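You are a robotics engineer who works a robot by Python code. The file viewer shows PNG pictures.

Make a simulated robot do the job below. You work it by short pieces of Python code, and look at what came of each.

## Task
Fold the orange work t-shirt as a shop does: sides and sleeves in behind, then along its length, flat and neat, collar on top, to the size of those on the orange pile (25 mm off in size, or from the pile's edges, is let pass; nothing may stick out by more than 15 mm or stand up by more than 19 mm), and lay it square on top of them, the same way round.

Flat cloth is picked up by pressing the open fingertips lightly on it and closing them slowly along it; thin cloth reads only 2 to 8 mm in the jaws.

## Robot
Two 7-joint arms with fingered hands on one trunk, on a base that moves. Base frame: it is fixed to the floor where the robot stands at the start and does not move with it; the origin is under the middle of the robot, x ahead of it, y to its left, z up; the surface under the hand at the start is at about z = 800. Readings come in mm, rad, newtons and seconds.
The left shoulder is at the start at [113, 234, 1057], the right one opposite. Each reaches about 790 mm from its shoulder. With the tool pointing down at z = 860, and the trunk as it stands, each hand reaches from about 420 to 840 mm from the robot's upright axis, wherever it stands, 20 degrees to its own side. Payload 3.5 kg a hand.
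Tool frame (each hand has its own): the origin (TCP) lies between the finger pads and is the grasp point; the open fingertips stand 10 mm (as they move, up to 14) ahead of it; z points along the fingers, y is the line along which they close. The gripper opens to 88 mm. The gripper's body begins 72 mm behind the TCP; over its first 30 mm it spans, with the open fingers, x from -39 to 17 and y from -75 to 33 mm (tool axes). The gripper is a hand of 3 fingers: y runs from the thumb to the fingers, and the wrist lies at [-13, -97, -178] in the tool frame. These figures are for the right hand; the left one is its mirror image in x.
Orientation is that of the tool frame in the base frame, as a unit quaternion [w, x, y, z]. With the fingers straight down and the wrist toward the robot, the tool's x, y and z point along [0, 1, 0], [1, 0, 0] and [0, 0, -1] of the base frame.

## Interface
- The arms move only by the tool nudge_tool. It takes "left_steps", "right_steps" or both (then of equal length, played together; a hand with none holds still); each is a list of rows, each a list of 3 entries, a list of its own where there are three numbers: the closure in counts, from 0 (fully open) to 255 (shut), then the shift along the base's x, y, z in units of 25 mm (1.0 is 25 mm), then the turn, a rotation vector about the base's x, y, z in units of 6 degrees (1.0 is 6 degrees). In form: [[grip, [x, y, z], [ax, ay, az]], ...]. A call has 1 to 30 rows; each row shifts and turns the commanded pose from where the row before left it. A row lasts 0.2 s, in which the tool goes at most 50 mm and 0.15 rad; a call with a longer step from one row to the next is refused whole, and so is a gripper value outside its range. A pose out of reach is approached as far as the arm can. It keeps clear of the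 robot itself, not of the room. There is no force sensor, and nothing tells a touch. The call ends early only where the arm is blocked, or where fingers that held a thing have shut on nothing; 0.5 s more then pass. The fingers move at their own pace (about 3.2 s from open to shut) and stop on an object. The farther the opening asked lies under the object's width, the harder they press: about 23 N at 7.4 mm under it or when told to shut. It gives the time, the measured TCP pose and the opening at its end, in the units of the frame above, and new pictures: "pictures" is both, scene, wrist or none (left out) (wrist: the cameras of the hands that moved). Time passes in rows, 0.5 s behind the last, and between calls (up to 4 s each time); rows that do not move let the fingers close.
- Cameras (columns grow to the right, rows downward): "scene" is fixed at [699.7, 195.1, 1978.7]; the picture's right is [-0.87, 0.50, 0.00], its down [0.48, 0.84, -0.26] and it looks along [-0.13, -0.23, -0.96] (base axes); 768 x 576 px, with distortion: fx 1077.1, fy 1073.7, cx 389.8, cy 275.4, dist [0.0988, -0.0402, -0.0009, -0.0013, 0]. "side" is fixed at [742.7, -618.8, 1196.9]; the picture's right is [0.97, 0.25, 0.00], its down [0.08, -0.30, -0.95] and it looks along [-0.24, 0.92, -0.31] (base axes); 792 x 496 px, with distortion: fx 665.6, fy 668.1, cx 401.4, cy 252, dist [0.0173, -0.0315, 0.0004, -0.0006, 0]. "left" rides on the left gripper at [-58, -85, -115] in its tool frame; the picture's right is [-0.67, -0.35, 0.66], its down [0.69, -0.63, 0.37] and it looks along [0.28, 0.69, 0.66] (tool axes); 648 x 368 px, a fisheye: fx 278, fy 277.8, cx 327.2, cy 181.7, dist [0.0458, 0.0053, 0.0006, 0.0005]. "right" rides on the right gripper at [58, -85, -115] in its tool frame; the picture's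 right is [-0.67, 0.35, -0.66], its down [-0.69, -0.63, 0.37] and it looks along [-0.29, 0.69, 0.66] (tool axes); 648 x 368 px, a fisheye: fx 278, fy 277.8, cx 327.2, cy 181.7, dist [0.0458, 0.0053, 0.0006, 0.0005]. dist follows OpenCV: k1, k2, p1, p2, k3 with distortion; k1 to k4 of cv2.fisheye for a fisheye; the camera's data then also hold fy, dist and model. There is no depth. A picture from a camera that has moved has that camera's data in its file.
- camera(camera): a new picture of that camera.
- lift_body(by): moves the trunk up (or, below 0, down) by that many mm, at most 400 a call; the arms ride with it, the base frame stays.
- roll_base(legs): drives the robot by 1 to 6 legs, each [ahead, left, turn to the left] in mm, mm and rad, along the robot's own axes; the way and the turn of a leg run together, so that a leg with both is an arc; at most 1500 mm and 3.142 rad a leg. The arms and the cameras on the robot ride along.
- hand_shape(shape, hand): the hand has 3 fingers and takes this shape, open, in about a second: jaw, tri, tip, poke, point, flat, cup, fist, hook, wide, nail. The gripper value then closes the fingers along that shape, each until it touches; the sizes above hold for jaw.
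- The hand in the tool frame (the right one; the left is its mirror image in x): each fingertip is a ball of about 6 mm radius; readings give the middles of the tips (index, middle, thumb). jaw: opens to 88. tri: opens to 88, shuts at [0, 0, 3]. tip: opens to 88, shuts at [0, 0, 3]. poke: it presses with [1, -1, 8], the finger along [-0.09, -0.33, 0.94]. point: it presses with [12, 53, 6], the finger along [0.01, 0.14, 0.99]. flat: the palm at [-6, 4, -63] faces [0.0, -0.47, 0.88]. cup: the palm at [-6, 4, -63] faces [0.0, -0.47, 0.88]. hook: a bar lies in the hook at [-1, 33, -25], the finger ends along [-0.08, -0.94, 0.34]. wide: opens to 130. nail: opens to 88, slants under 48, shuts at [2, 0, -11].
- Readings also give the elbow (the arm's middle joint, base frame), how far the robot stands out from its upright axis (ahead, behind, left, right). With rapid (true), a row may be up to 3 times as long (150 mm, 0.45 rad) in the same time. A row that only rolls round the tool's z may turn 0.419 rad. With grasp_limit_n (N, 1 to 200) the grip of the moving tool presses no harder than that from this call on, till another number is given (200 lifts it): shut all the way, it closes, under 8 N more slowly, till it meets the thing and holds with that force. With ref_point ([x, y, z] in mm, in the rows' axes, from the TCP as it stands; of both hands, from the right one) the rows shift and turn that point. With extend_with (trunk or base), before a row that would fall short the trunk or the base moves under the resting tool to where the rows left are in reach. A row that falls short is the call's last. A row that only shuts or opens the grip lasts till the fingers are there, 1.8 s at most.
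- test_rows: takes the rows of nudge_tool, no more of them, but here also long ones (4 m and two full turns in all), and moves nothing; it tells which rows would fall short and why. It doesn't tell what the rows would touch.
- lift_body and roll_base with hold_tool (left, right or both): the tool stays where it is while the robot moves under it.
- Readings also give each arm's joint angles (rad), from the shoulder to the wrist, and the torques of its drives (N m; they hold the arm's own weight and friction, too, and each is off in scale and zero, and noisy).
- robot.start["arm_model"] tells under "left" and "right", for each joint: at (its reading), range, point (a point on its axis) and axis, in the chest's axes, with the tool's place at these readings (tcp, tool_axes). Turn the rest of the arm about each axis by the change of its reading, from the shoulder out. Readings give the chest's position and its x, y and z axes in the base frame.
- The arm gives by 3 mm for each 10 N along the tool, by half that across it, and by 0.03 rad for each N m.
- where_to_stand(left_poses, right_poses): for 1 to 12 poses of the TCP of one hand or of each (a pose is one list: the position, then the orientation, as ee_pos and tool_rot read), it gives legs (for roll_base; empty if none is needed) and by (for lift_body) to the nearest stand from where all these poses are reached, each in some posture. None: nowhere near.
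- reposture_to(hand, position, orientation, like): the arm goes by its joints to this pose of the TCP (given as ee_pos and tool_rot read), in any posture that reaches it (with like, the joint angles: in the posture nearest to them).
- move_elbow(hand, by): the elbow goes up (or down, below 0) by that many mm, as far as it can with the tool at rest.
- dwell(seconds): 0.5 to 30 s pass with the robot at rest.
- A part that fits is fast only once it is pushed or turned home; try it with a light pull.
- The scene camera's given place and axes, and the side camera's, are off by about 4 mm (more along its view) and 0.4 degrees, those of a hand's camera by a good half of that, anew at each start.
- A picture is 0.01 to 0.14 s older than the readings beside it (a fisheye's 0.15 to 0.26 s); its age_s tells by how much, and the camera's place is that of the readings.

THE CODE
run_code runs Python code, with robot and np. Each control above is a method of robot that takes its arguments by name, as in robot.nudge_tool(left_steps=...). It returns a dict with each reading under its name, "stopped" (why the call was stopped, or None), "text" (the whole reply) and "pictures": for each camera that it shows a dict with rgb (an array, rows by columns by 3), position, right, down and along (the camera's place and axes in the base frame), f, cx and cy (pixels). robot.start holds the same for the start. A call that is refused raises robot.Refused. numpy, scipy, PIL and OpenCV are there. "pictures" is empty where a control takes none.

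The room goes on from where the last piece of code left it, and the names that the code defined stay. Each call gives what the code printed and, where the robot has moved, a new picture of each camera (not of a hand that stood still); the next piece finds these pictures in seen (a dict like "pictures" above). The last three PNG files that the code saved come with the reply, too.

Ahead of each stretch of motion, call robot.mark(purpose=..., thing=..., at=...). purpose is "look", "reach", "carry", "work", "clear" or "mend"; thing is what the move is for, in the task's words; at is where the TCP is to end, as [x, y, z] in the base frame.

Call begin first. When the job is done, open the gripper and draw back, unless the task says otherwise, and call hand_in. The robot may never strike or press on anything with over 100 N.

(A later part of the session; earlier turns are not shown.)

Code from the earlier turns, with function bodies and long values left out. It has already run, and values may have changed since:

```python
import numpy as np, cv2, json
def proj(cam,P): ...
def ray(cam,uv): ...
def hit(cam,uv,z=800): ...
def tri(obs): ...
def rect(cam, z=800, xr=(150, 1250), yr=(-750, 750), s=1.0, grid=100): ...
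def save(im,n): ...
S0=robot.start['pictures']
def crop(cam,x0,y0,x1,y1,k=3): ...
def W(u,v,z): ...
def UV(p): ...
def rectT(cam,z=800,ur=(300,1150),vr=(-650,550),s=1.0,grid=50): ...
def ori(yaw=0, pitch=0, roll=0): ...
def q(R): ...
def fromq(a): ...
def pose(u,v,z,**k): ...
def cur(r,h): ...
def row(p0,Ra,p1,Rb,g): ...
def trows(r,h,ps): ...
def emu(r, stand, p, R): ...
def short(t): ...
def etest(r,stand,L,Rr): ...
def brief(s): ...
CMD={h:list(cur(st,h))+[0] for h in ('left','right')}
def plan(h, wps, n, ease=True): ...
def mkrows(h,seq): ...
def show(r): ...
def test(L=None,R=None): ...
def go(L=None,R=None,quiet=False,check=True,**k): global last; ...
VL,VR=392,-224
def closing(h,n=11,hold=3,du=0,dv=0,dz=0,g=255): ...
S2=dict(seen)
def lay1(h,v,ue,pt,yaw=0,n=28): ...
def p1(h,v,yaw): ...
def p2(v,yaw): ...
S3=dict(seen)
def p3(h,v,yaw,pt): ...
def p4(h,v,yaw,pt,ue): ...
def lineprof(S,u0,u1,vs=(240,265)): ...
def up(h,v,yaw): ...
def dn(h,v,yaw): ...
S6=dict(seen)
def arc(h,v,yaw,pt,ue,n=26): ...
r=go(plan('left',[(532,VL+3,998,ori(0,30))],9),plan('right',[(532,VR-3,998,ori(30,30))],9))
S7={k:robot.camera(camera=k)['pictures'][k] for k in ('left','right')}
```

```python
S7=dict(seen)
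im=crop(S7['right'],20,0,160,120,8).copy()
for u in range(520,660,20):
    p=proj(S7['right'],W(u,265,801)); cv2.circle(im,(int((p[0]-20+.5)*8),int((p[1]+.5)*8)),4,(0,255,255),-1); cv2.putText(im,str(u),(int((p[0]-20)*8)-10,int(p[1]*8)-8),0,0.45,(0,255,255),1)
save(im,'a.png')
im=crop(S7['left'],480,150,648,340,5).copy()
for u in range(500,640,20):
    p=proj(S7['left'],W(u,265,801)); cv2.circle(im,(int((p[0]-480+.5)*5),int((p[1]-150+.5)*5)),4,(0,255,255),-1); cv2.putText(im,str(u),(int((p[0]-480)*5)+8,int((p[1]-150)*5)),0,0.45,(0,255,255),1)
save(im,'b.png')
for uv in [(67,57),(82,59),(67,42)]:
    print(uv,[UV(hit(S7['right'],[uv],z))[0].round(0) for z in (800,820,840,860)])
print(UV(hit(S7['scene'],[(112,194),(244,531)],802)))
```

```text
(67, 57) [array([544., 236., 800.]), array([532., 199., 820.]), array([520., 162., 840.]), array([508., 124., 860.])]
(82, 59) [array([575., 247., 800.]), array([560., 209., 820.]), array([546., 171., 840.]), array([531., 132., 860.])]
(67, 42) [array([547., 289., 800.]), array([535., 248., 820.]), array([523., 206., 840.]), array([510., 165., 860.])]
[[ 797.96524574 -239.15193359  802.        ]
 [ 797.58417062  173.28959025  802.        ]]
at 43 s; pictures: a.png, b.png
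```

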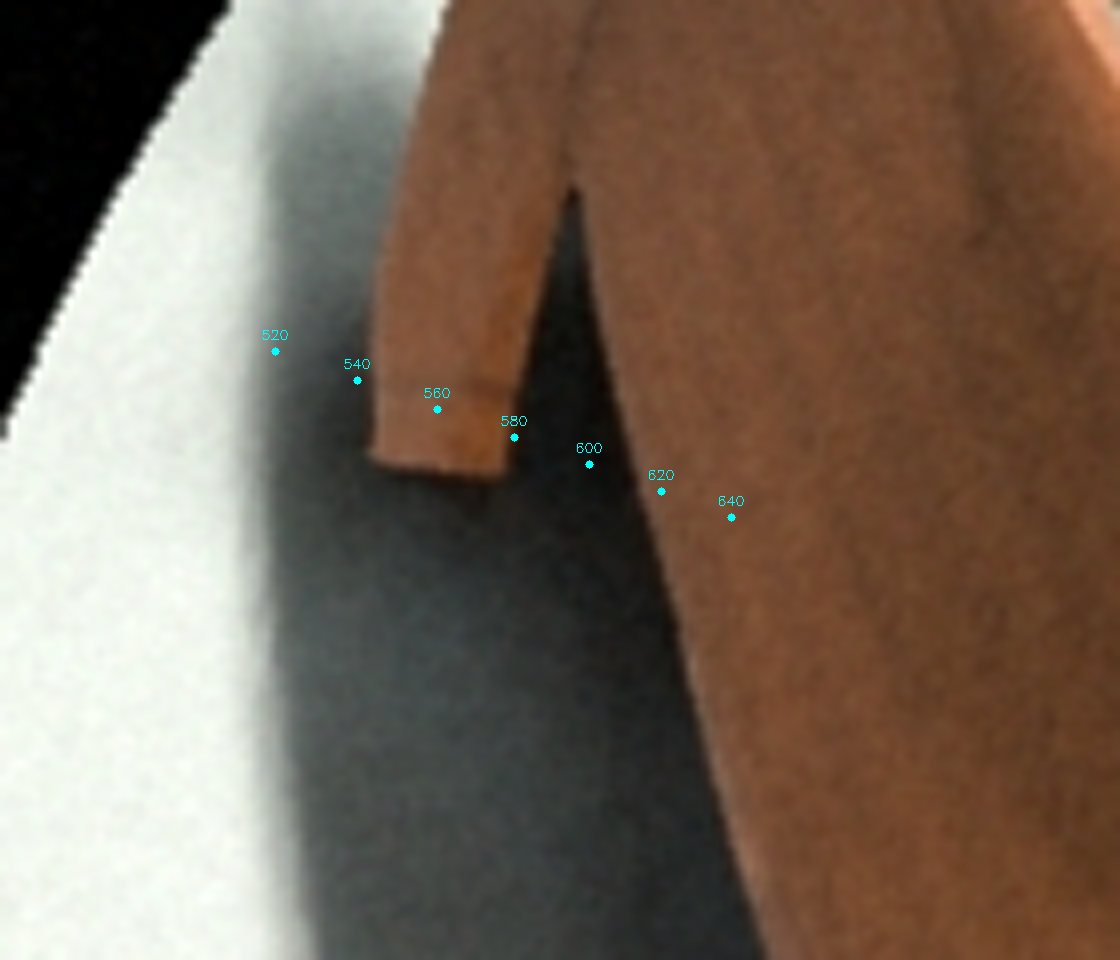

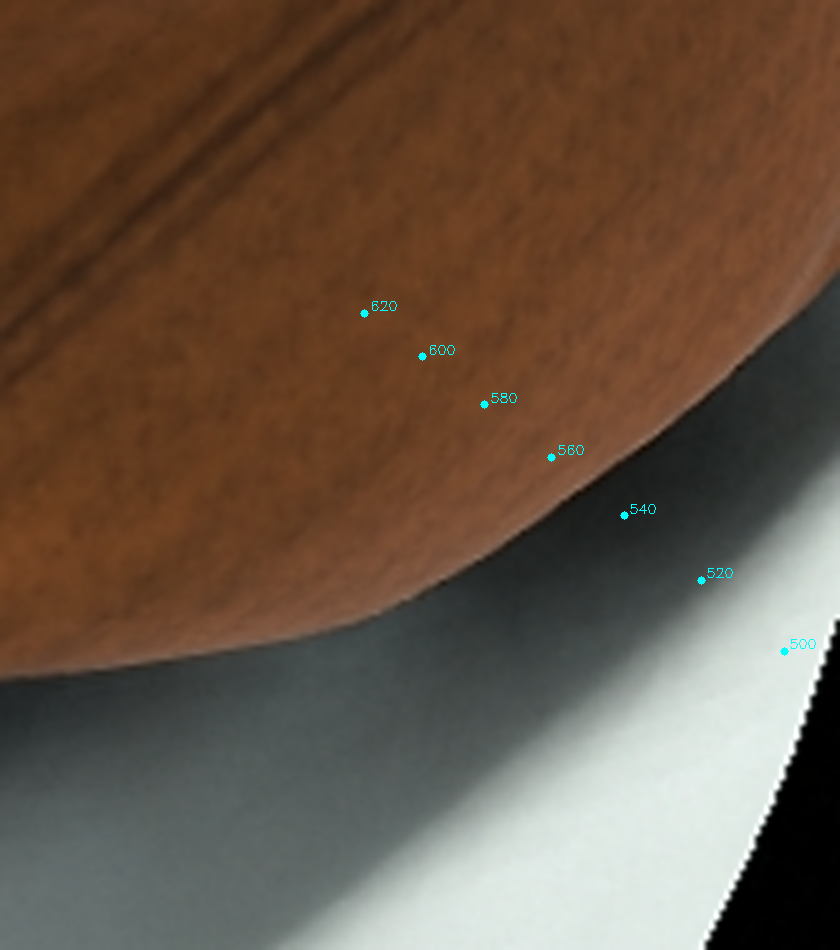

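```python
def fin(h,v,yaw,pt,ue,n=22): return plan(h,[(470,v,935,ori(yaw,pt)),(425,v,878,ori(yaw,pt)),(ue+12,v,834,ori(yaw,pt)),(ue,v,821,ori(yaw,pt))],n)
ok=None
for ue in (376,384):
  for yaw,pt in ((30,32),(34,30),(38,25),(38,35)):
    t=test(fin('left',VL+3,0,32,ue),fin('right',VR-3,yaw,pt,ue)); print(ue,yaw,pt,brief(t))
    if 'every row' in t: ok=(ue,yaw,pt);break
  if ok:break
if ok:
    ue,yaw,pt=ok
    robot.mark(purpose='mend',thing='lay the near sleeve of the orange t-shirt flat behind the body',at=W(ue,VL,821).tolist())
    r=go(fin('left',VL+3,0,32,ue),fin('right',VR-3,yaw,pt,ue))
```

```text
376 30 32 every row is in reach | 
left uvz [374.4 394.7 822.6] err [-1.6 -0.3  1.6] rot [ 0.  -0.3  0.1] w 3.9 tips [[-4.1, 9.7, 3.0], [9.1, 8.2, 1.7], [-0.3, -3.4, 0.7]] 
   q [-0.298, 1.054, -0.131, 2.194, -0.112, -0.497, 1.321] tq [2.23, 5.01, 3.2, 3.09, -0.08, -0.12, 0.09]
right uvz [ 374.5 -226.6  822.7] err [-1.5  0.4  1.7] rot [ 0.1  0.  -0.1] w 4.6 tips [[6.1, 9.2, 2.8], [-9.0, 8.1, 2.3], [0.1, 0.0, 0.1]] 
   q [-0.469, 0.904, -0.093, 2.353, -2.882, 0.316, -2.857] tq [-0.91, 6.09, 3.41, 2.91, -0.16, -0.3, 0.01]
t 47.6 stopped None chest [16.4, 0.2, 1138.5] base [-2.8, -1.4, 0.001]
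at 48 s; pictures: scene, right, left, side
```

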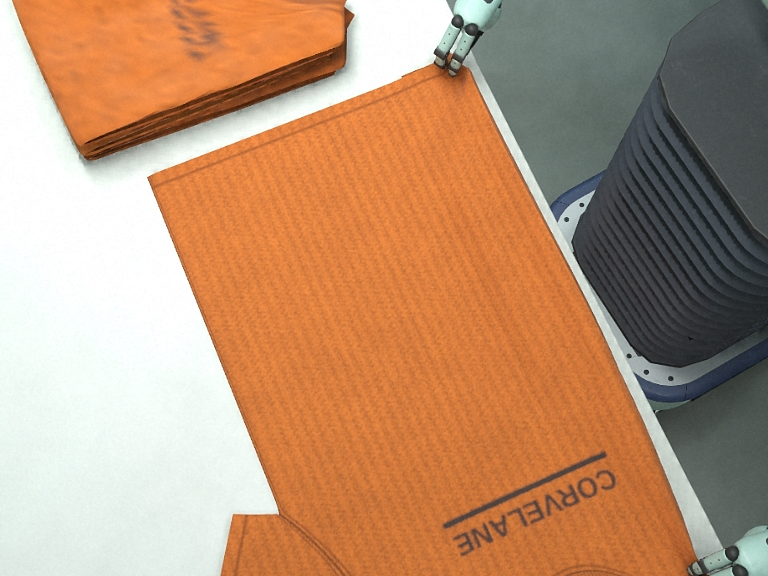

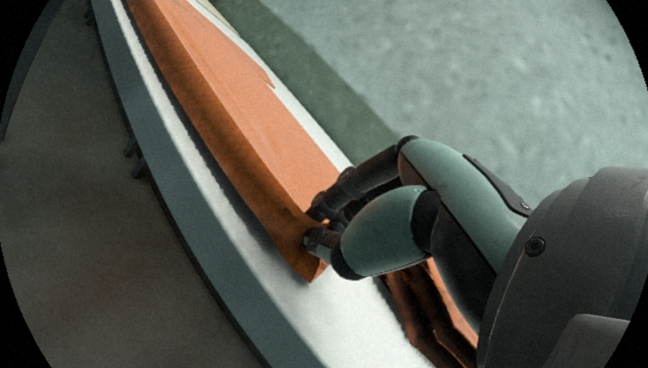

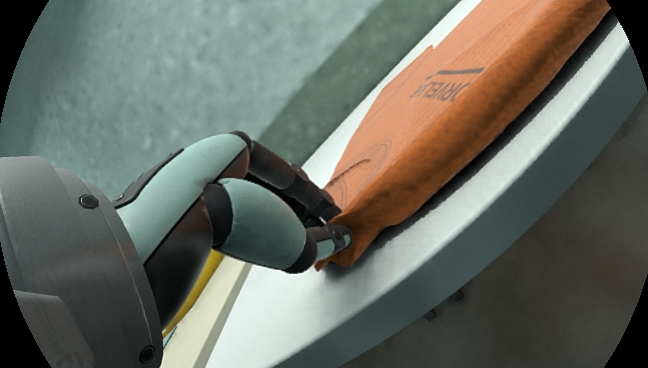

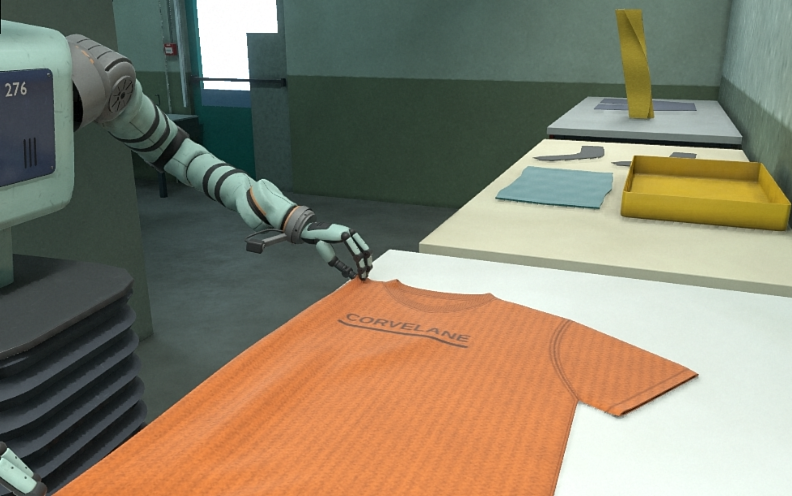

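```python
S8=dict(seen)
def pl(a): print([(u,float(v),float(z)) for u,v,z in a])
pl(lineprof(S8,415,605))
save(rectT(S8['scene'],ur=(320,920),vr=(-350,480),s=1.5),'a.png')
save(crop(S8['side'],240,240,560,440,4),'b.png')
```

```text
[(415, 253.0, 805.5), (425, 252.7, 804.5), (435, 252.6, 804.2), (445, 252.6, 804.2), (455, 252.7, 804.2), (465, 252.7, 804.2), (475, 252.6, 804.5), (485, 252.7, 804.5), (495, 252.9, 804.2), (505, 252.9, 804.5), (515, 252.6, 805.2), (525, 252.8, 806.0), (535, 252.8, 806.2), (545, 253.0, 806.0), (555, 252.9, 804.5), (565, 252.9, 802.8), (575, 253.2, 801.0), (585, 253.4, 800.5), (595, 253.6, 800.2)]
at 48 s; pictures: a.png, b.png
```

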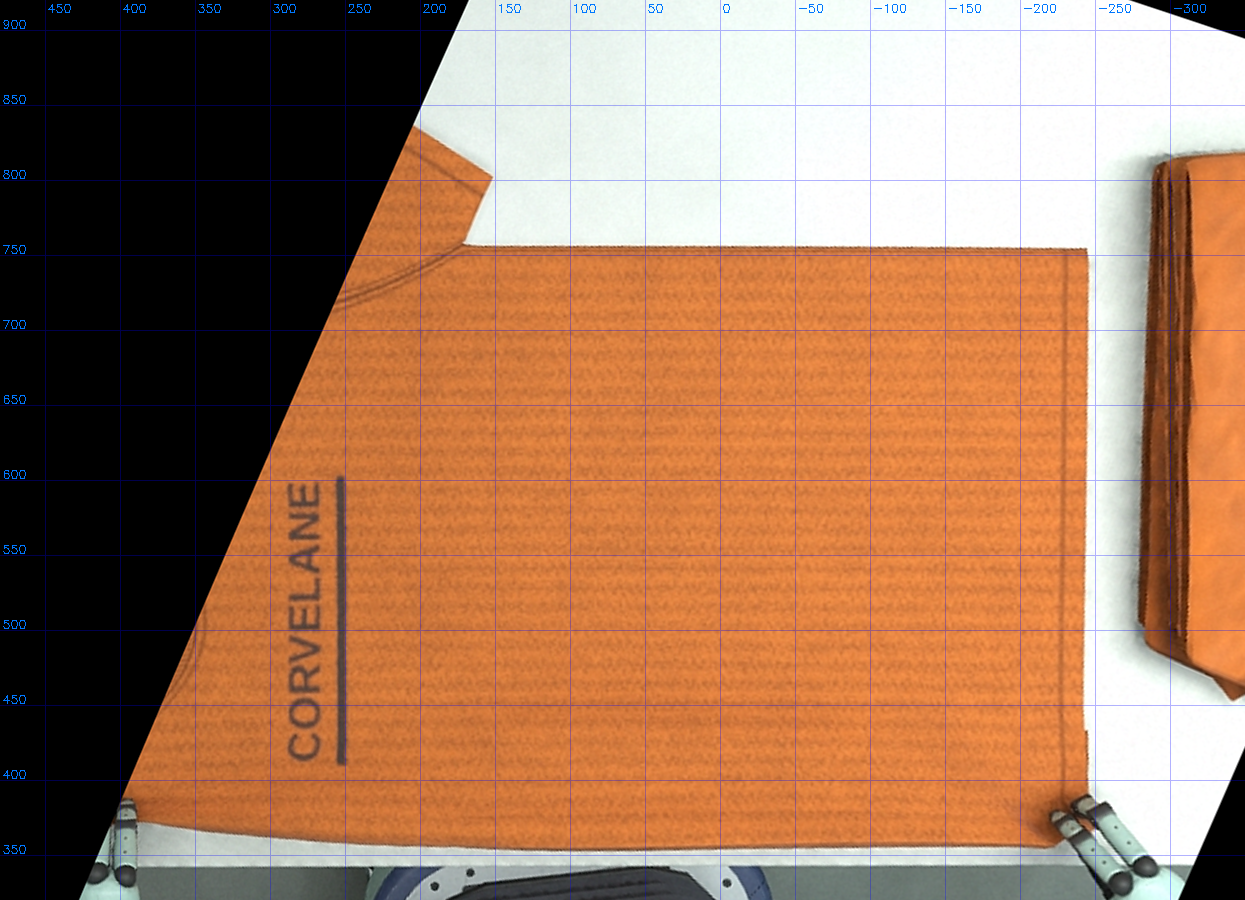

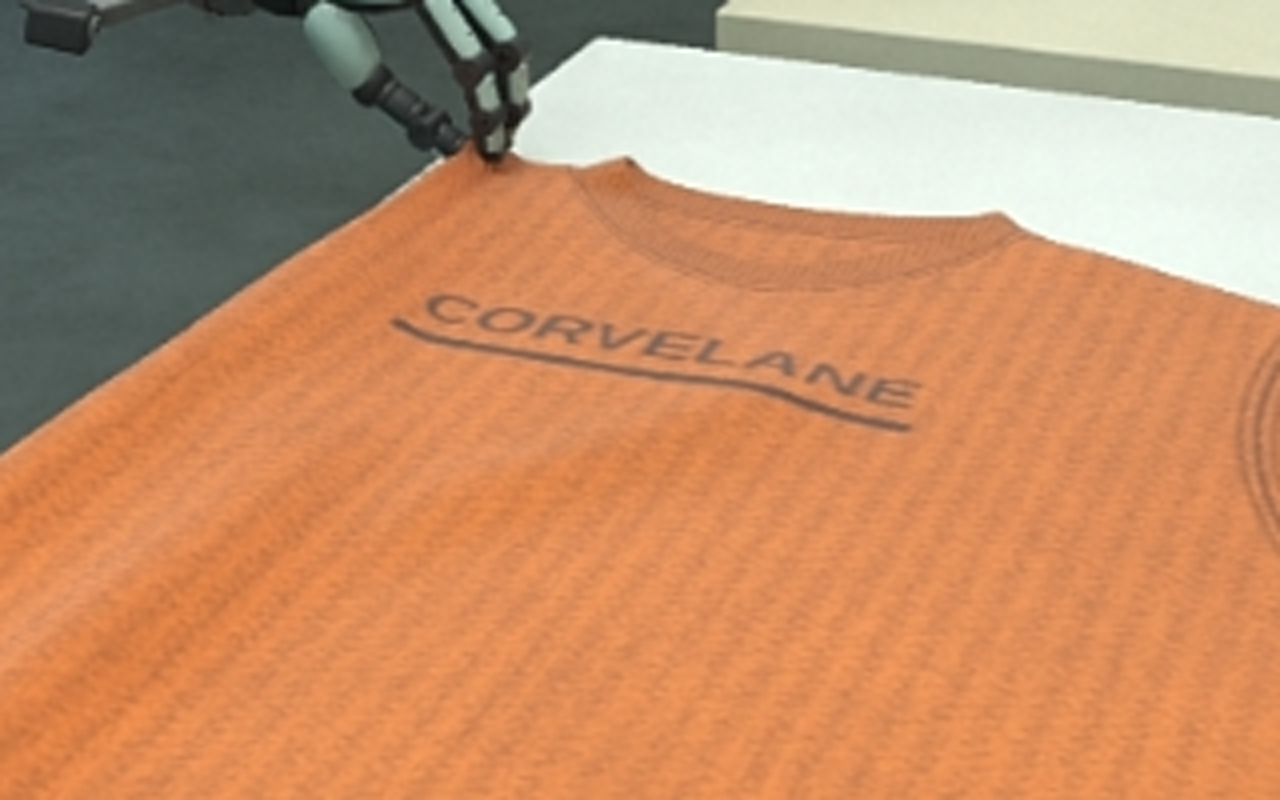

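```python
robot.mark(purpose='clear',thing='near side fold of the orange t-shirt',at=W(400,VL,890).tolist())
def rel(h,v,yaw):
    p,R,_=CMD[h]
    a=[(p+W(0,0,dz),R,g) for dz,g in ((0,228),(0,206),(1,186),(3,168),(6,152),(10,140))]
    keep=list(CMD[h]); CMD[h]=list(a[-1])
    b=plan(h,[(380,v,862,ori(yaw,26),128),(430,v,895,ori(yaw*.6,14),128)],8); CMD[h]=keep
    return a+b
r=go(rel('left',VL+3,0),rel('right',VR-3,30))
ims=[rectT(S[k],z=845,ur=(420,860),vr=(-620,-260),s=1.0) for S,k in ((S0,'scene'),(S0,'right'),(S2,'right'))]
ims2=[rectT(S[k],z=845,ur=(420,860),vr=(-620,-260),s=1.0) for S,k in ((S3,'right'),(S6,'right'),(S7,'right'))]
save(cv2.resize(np.vstack([np.hstack(ims),np.hstack(ims2)]),None,fx=1.25,fy=1.25),'a.png')
```

```text
NOT RUN: right hand would fall short: row 10, 11, 13 (row 10: joint 4, 5 at its end (1 is at the shoulder); short by 4.0 mm and 0.017 rad; another posture of the arm reaches the last pose) |
at 48 s; pictures: scene, side, a.png
```

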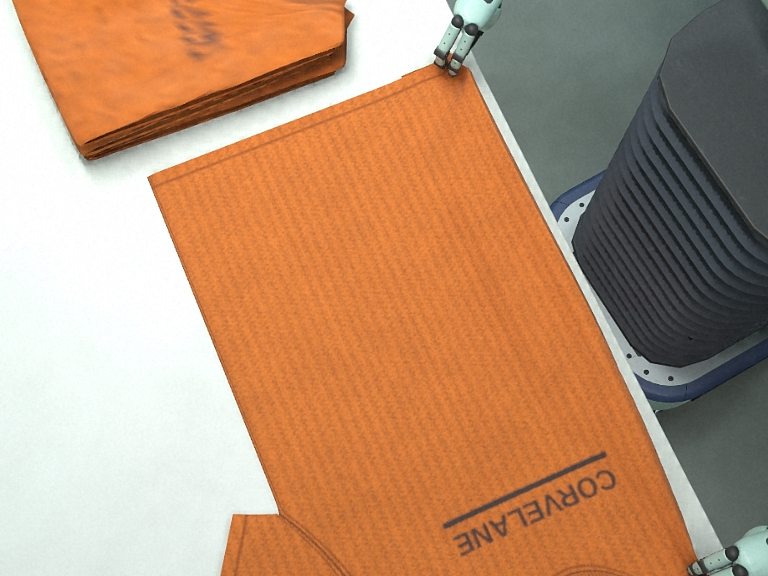

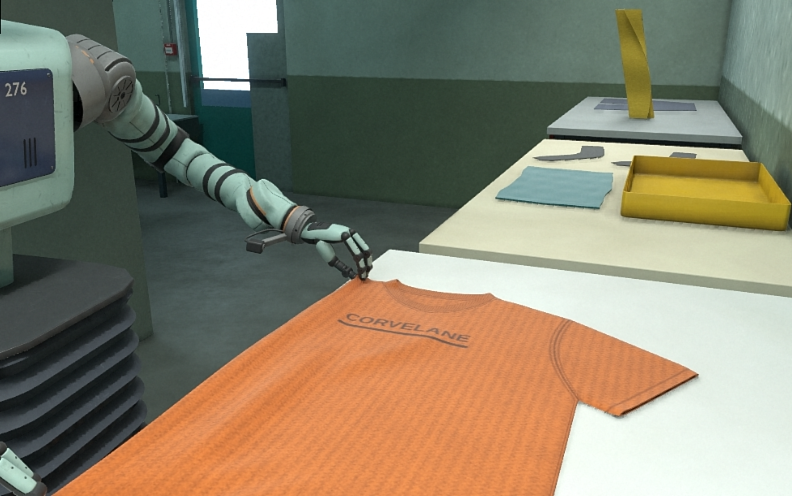

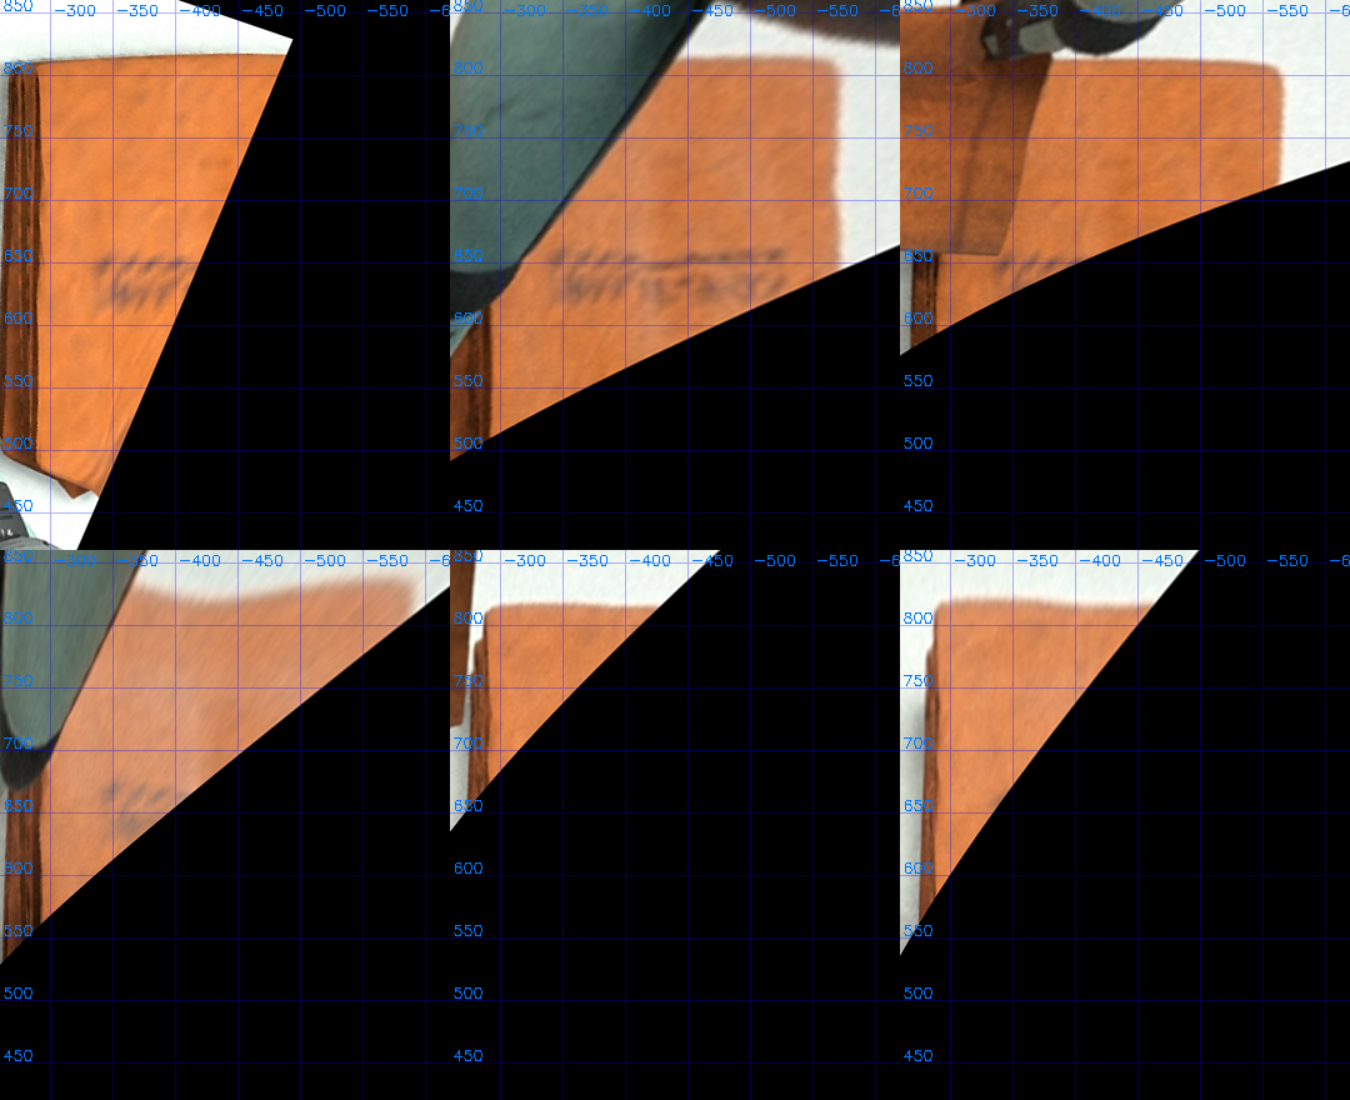

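```python
def rel(h,v,yaw):
    p,R,_=CMD[h]
    a=[(p+W(0,0,dz),R,g) for dz,g in ((0,228),(0,206),(1,186),(3,168),(6,152),(10,140))]
    keep=list(CMD[h]); CMD[h]=list(a[-1])
    b=plan(h,[(384,v,860,ori(yaw,27),128),(450,v,895,ori(yaw*.85,12),128)],8); CMD[h]=keep
    return a+b
r=go(rel('left',VL+3,0),rel('right',VR-3,32))
```

```text
left uvz [448.7 395.  897. ] err [-1.3  0.   2. ] rot [-0.2 -0.2  0.1] w 43.2 tips [[-5.0, 28.3, 3.3], [9.8, 28.1, 3.2], [-0.2, -28.4, 3.0]] 
   q [0.391, 1.501, -0.475, 2.14, 0.929, -0.887, 1.199] tq [9.18, 5.95, 3.96, 0.97, -0.24, 0.19, 0.13]
right uvz [ 448.5 -226.9  896.7] err [-1.5  0.1  1.7] rot [-0.2  0.1  0.1] w 43.0 tips [[5.1, 26.8, 4.3], [-8.8, 26.8, 3.6], [-0.3, -28.9, 1.6]] 
   q [0.108, 1.363, -0.192, 2.381, -2.656, 0.977, -2.707] tq [5.85, 8.22, 4.57, 0.4, -0.25, -0.46, 0.04]
t 51.6 stopped None chest [17.9, 0.2, 1138.7] base [-2.8, -1.4, 0.001]
at 52 s; pictures: scene, right, left, side
```

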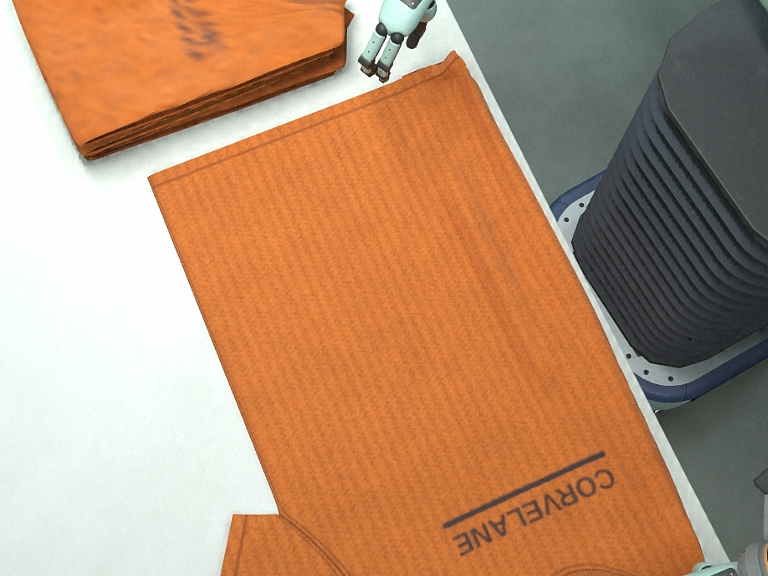

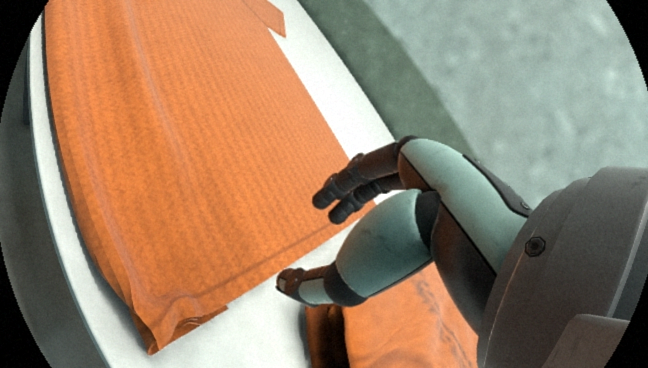

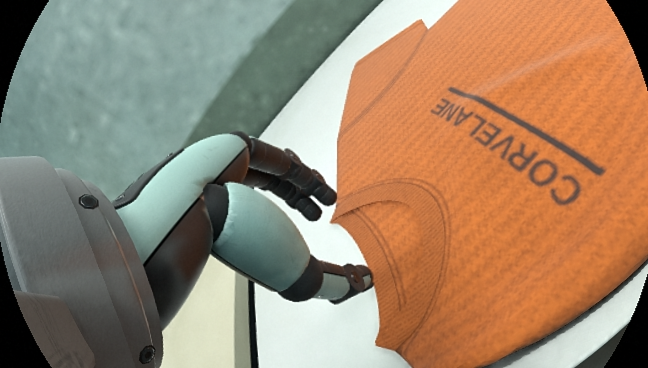

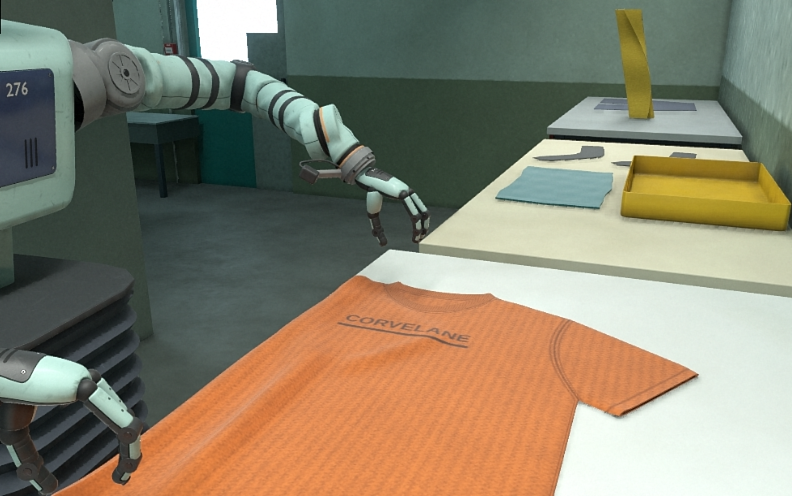

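```python
S9=dict(seen)
save(rectT(S9['scene'],z=805,ur=(320,920),vr=(-350,480),s=1.5),'a.png')
save(np.hstack([crop(S9['right'],90,250,260,368,5)[:590],crop(S9['scene'],390,30,510,148,5)[:590]]),'b.png')
save(crop(S9['side'],260,250,520,380,5),'c.png')
p,e=tri([(S9['scene'],(454,50)),(S9['right'],(152,354))]);print('hem lip',UV(p),e)
print([UV(hit(S9['side'],[(358,275)],z))[0].round(0) for z in (810,820,830)])
```

```text
hem lip [ 365.27541795 -243.67859359  814.46137692] [[0.1, 0.1], [0.3, 0.1]]
[array([356., 429., 810.]), array([367., 404., 820.]), array([379., 379., 830.])]
at 52 s; pictures: a.png, b.png, c.png
```

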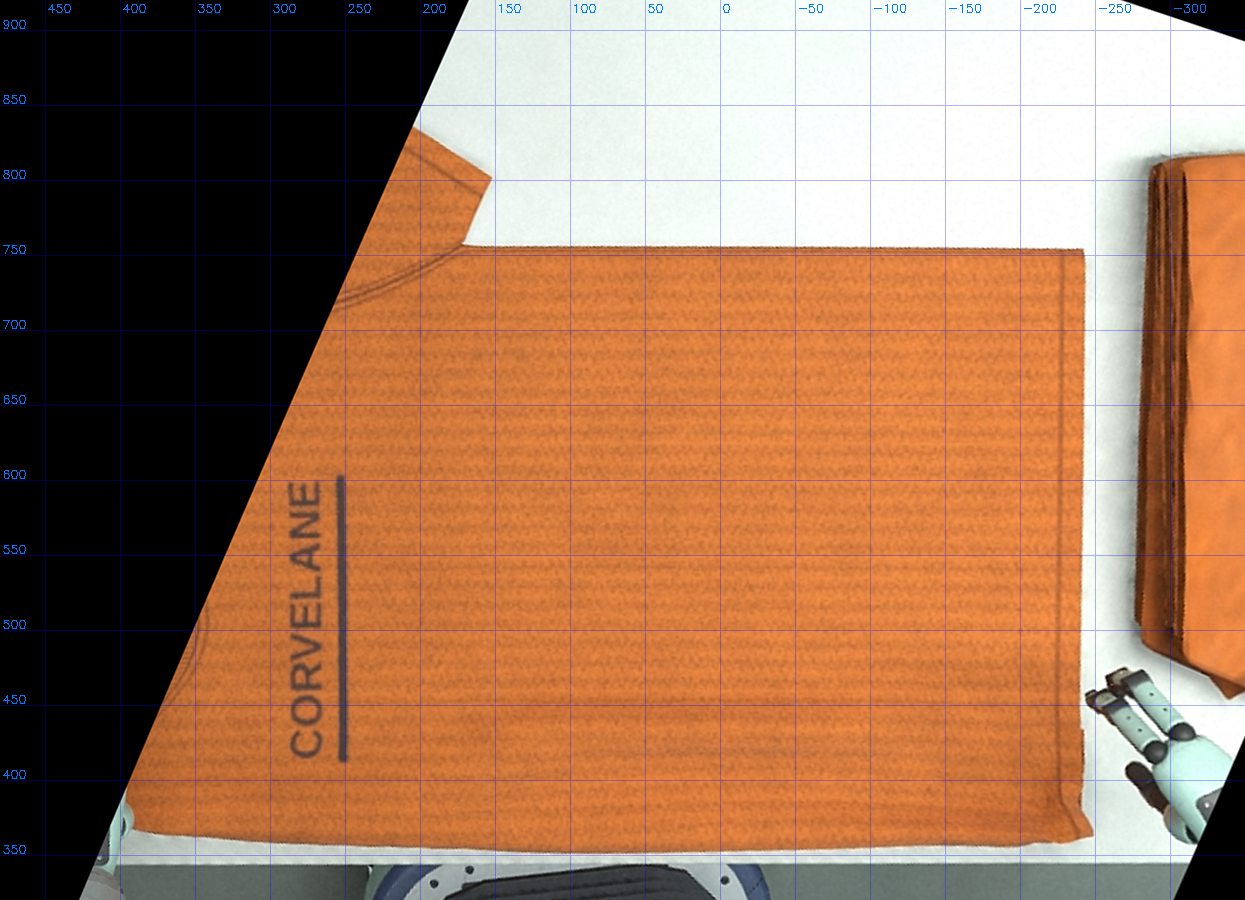

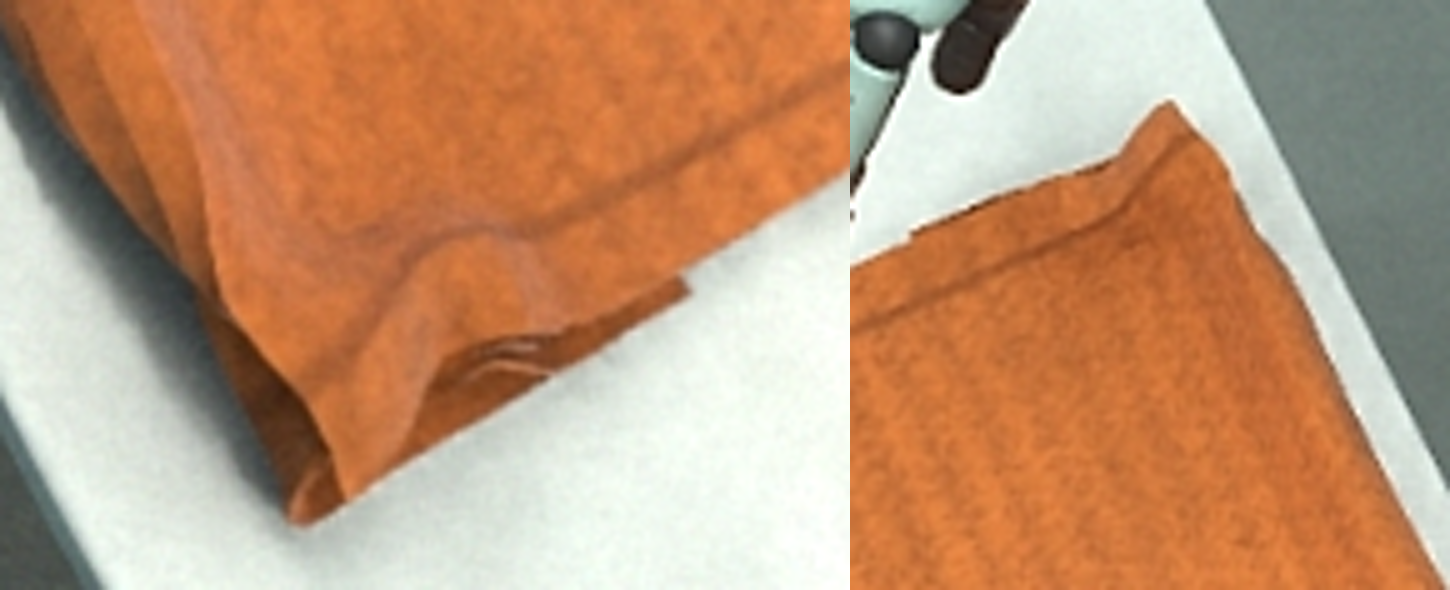

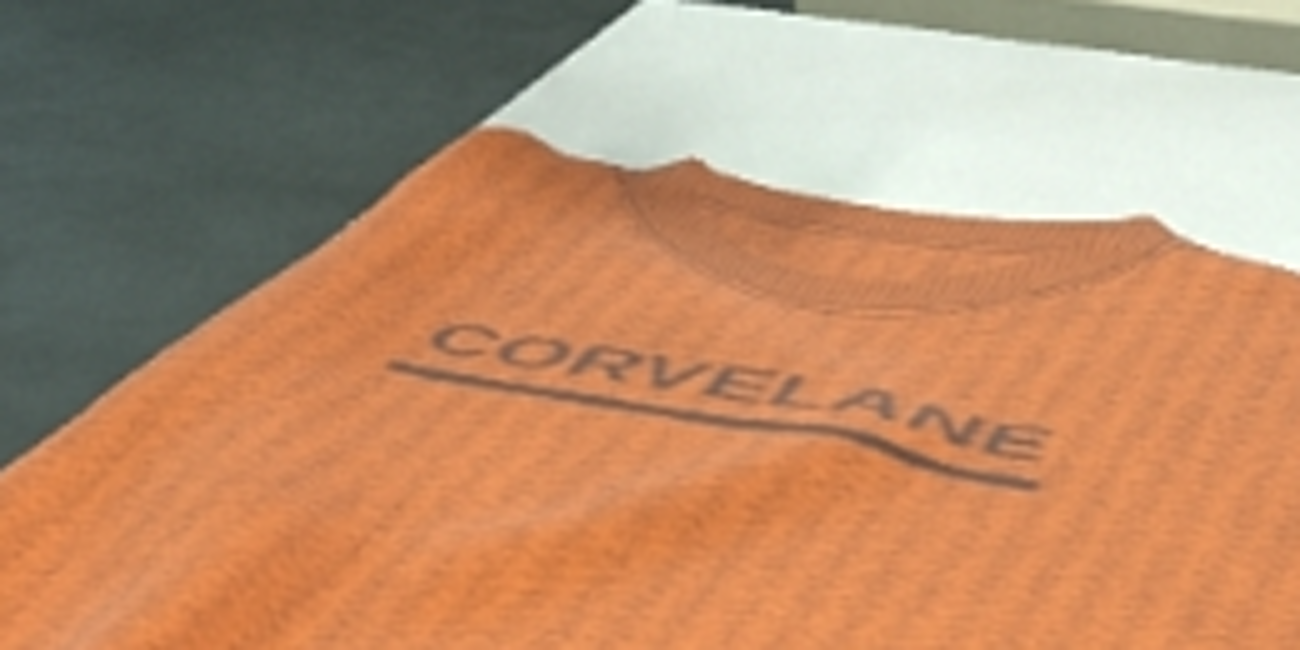

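```python
VL2,VR2=394,-221
def seqtest(Ls,Rs):
    kw={}
    for h,seq in (('left',Ls),('right',Rs)):
        if seq:
            p,R,_=CMD[h];rows=[]
            for a in seq:
                p1,R1=W(*a[:3]),ori(*a[3:]);rows.append(row(p,R,p1,R1,0));p,R=p1,R1
            kw[h+'_steps']=rows
    return short(robot.test_rows(**kw))
for yaw in (0,20):
  for ptop,plow in ((-10,-25),(-25,-40),(0,-15)):
    def sq(v,y): return [(632,v,840,0,0),(632,v,808,0,0),(610,v,808,0,0),(500,v,950,y/2,ptop/2),(365,v,1060,y,ptop),(430,v,1020,y,ptop),(520,v,930,y/2,plow),(570,v,870,0,plow),(622,v,822,0,plow*.8)]
    print(yaw,ptop,plow,brief(seqtest(sq(VL2,0),sq(VR2,yaw))))
```

```text
0 -10 -25 R rows 5 [row 5: joint 4 at its end (1 is at the should] 16.0
0 -25 -40 L rows 9 [row 9: the arm is stretched] 60.0
0 0 -15 R rows 5, 6 [row 5: joint 4, 5 at its end (1 is at the sho] 75.0
20 -10 -25 every row is in reach | 
20 -25 -40 L rows 9 [row 9: the arm is stretched] 60.0
20 0 -15 R rows 5, 8, 9 [row 5: joint 4 at its end (1 is at the should] 8.0
at 52 s; pictures: scene, side
```

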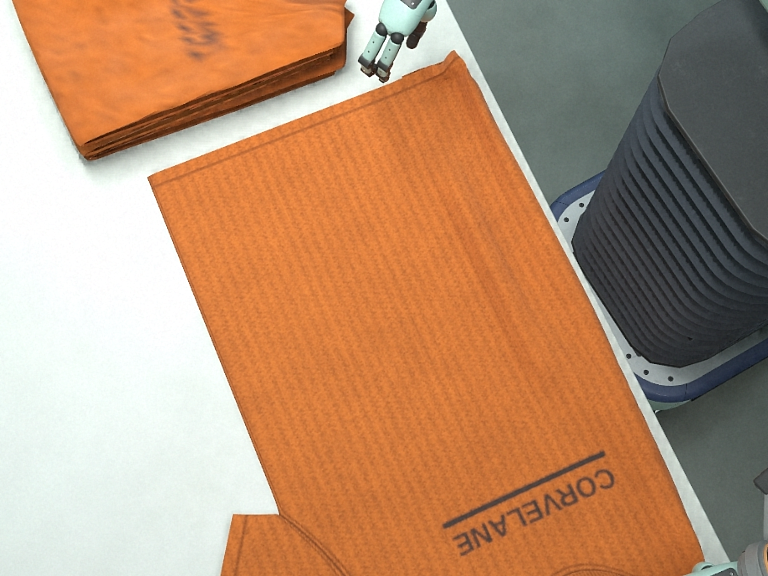

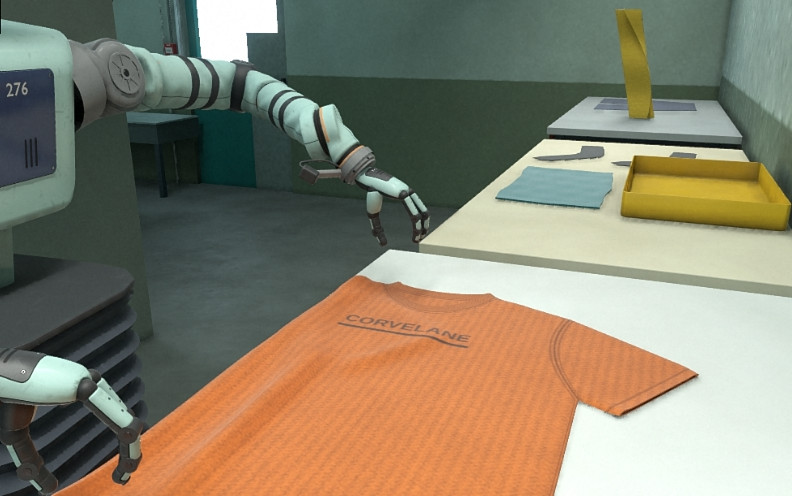

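```python
robot.mark(purpose='reach',thing='orange work t-shirt, far side fold line at shoulder and hem',at=W(636,VL2,807).tolist())
L=plan('left',[(570,VL2,885,ori(0,3)),(632,VL2,845,ori(0,0)),(637,VL2,822,ori(0,-0.5)),(637,VL2,807,ori(0,-0.5))],17)
R=plan('right',[(570,VR2,885,ori(8,3)),(626,VR2,845,ori(0,-1)),(631,VR2,822,ori(0,-2)),(631,VR2,807.5,ori(0,-2))],17)
r=go(L,R)
```

```text
left uvz [635.6 393.9 810.7] err [-1.4 -0.1  3.7] rot [ 0.1 -0.3  0.2] w 43.7 tips [[-5.0, 28.3, 3.3], [9.8, 28.1, 3.2], [0.1, -29.1, 2.5]] 
   q [1.026, 0.827, -0.777, 1.04, 1.271, -0.998, 0.524] tq [17.16, 3.7, 2.06, 1.37, 0.05, -0.04, 0.02]
right uvz [ 629.7 -220.8  812.3] err [-1.3  0.2  4.8] rot [-0.2 -0.3  0. ] w 43.2 tips [[5.7, 28.4, 2.8], [-8.9, 28.3, 2.9], [-0.3, -28.9, 1.6]] 
   q [1.035, 1.054, -1.068, 1.55, -2.663, 1.148, -2.433] tq [8.77, 5.9, 3.24, -0.39, 0.07, 0.3, -0.01]
t 55.4 stopped None chest [18.0, 0.2, 1138.6] base [-2.8, -1.4, 0.001]
at 55 s; pictures: scene, right, left, side
```

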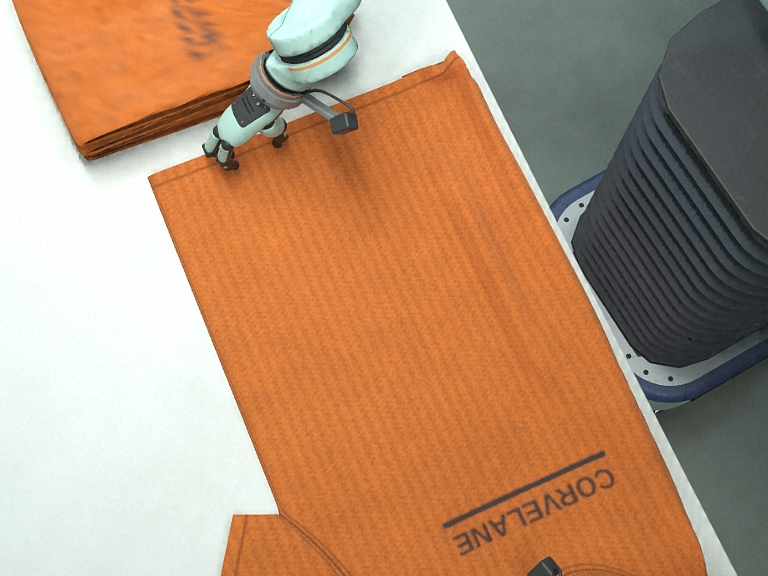

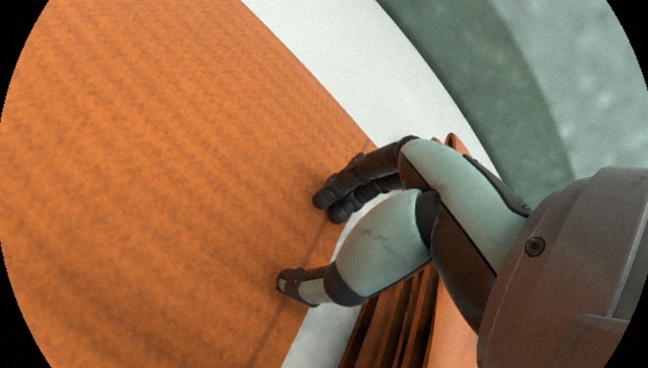

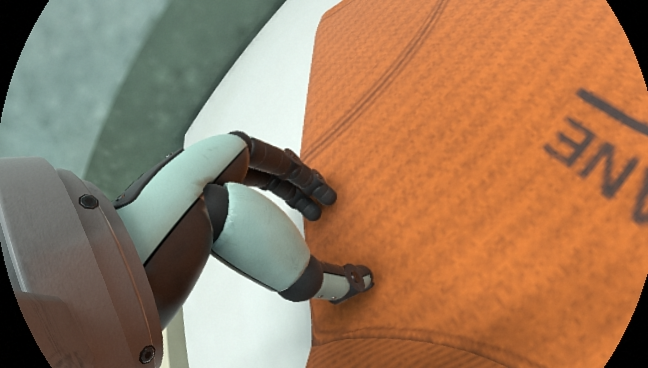

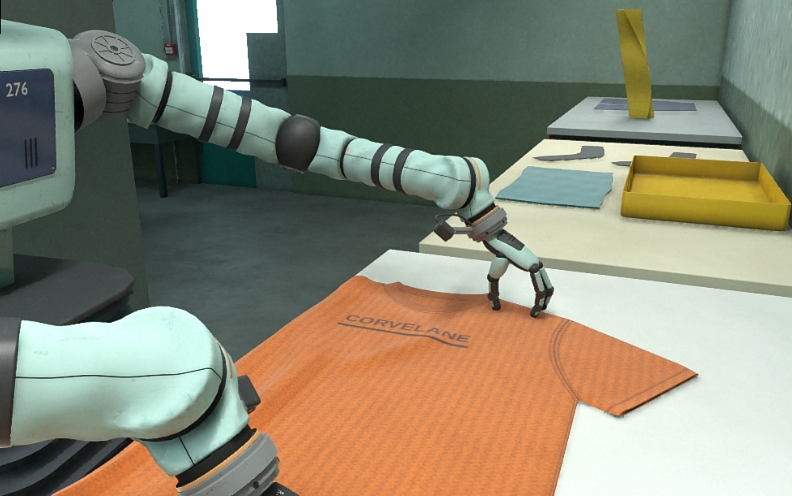

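```python
robot.mark(purpose='work',thing='pinch the orange t-shirt on its far side fold line',at=W(615,VL2,810).tolist())
def closing2(h,Rn,shift,dz=0,n=11,hold=3):
    p,R,g0=CMD[h]; out=[(p+W(0,0,dz),Rn,g0)]
    for i in range(1,n+1):
        f=i/n; out.append((p+W(0,0,dz)+shift*f,Rn,g0+(255-g0)*f))
    return out+[out[-1]]*hold
r=go(closing2('left',ori(0,0.8),W(-21,0,0),-0.3),closing2('right',ori(0,1.3),W(-21,0,0),-0.5))
save(np.hstack([crop(robot.camera(camera='left')['pictures']['left'],220,130,420,330,3),crop(robot.camera(camera='right')['pictures']['right'],230,130,430,330,3)]),'a.png')
```

```text
left uvz [614.7 393.7 809.7] err [-1.3 -0.3  3. ] rot [ 0.1 -0.1  0.2] w 4.1 tips [[-4.1, 6.0, 1.9], [11.4, 7.0, 1.7], [3.1, 2.1, -1.9]] 
   q [0.951, 0.901, -0.766, 1.204, 1.222, -0.995, 0.62] tq [17.0, 5.02, 3.09, 1.67, -0.16, -0.15, 0.04]
right uvz [ 609.2 -220.4  811.3] err [-0.8  0.6  4.3] rot [-0.2 -0.1  0.1] w 4.8 tips [[2.9, 9.7, 2.8], [-10.1, 7.3, 1.7], [-0.6, -1.2, -0.2]] 
   q [0.976, 1.108, -1.061, 1.689, -2.784, 1.15, -2.314] tq [8.79, 6.65, 3.29, -0.26, -0.01, 0.34, -0.06]
t 58.9 stopped None chest [18.6, 0.3, 1138.3] base [-2.8, -1.4, 0.001]
at 59 s; pictures: scene, right, left, side, a.png
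```

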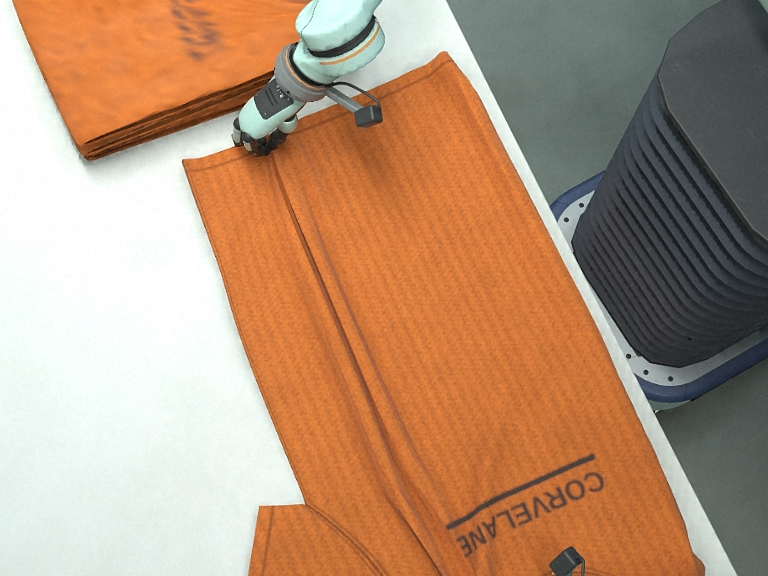

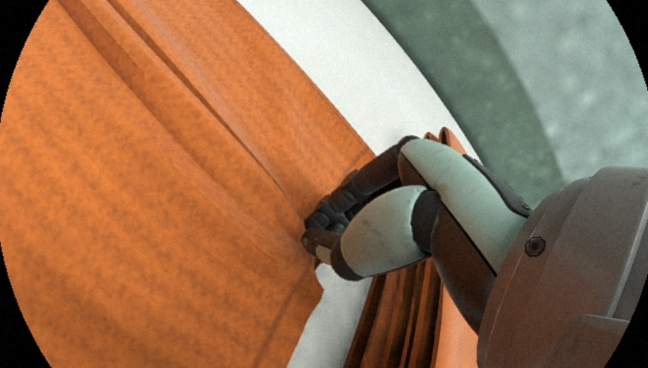

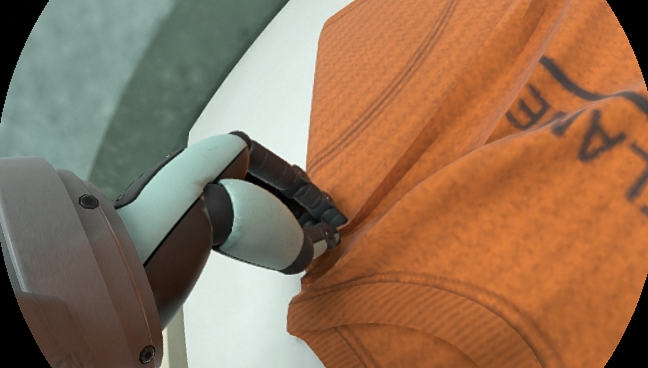

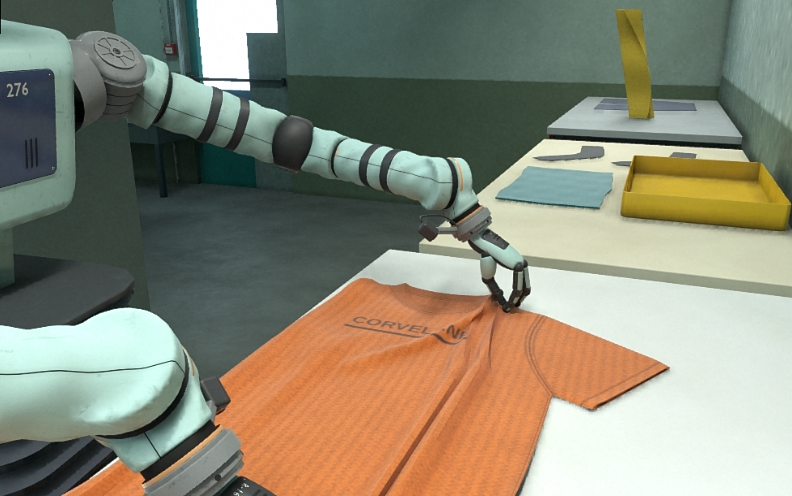

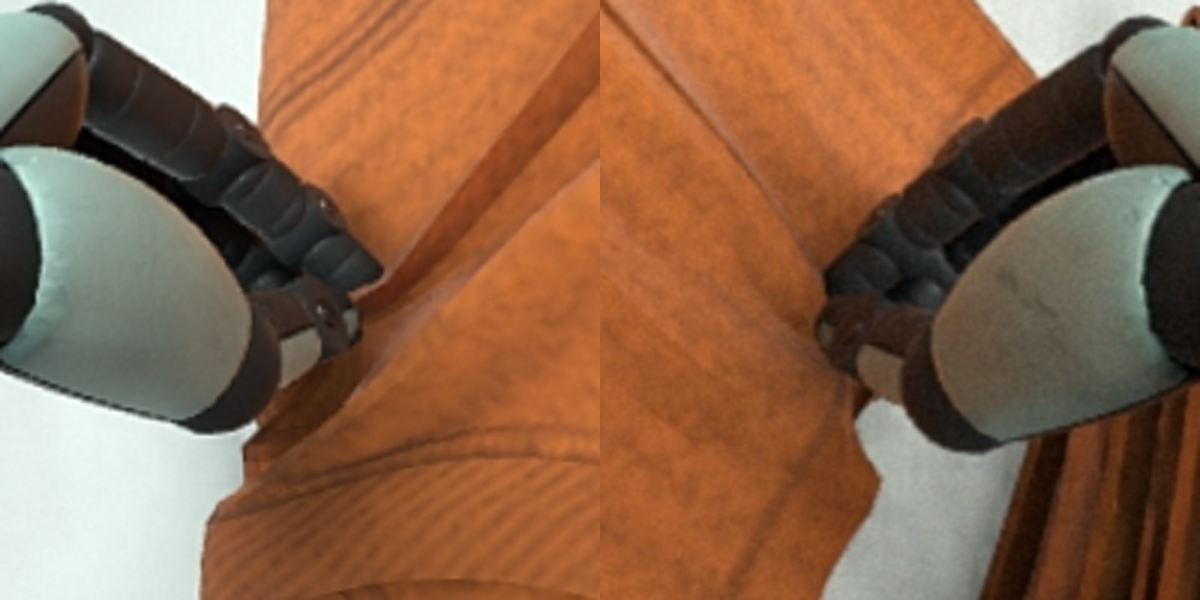

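```python
S10=dict(seen)
save(np.hstack([crop(S10['side'],460,260,560,350,7),crop(S10['scene'],215,95,315,185,7)]),'a.png')
save(np.hstack([crop(S10['left'],280,190,380,290,7),crop(S10['right'],270,190,370,290,7)]),'b.png')
save(rectT(S10['scene'],z=805,ur=(320,920),vr=(-350,480),s=1.5),'c.png')
```

```text
at 59 s; pictures: a.png, b.png, c.png
```

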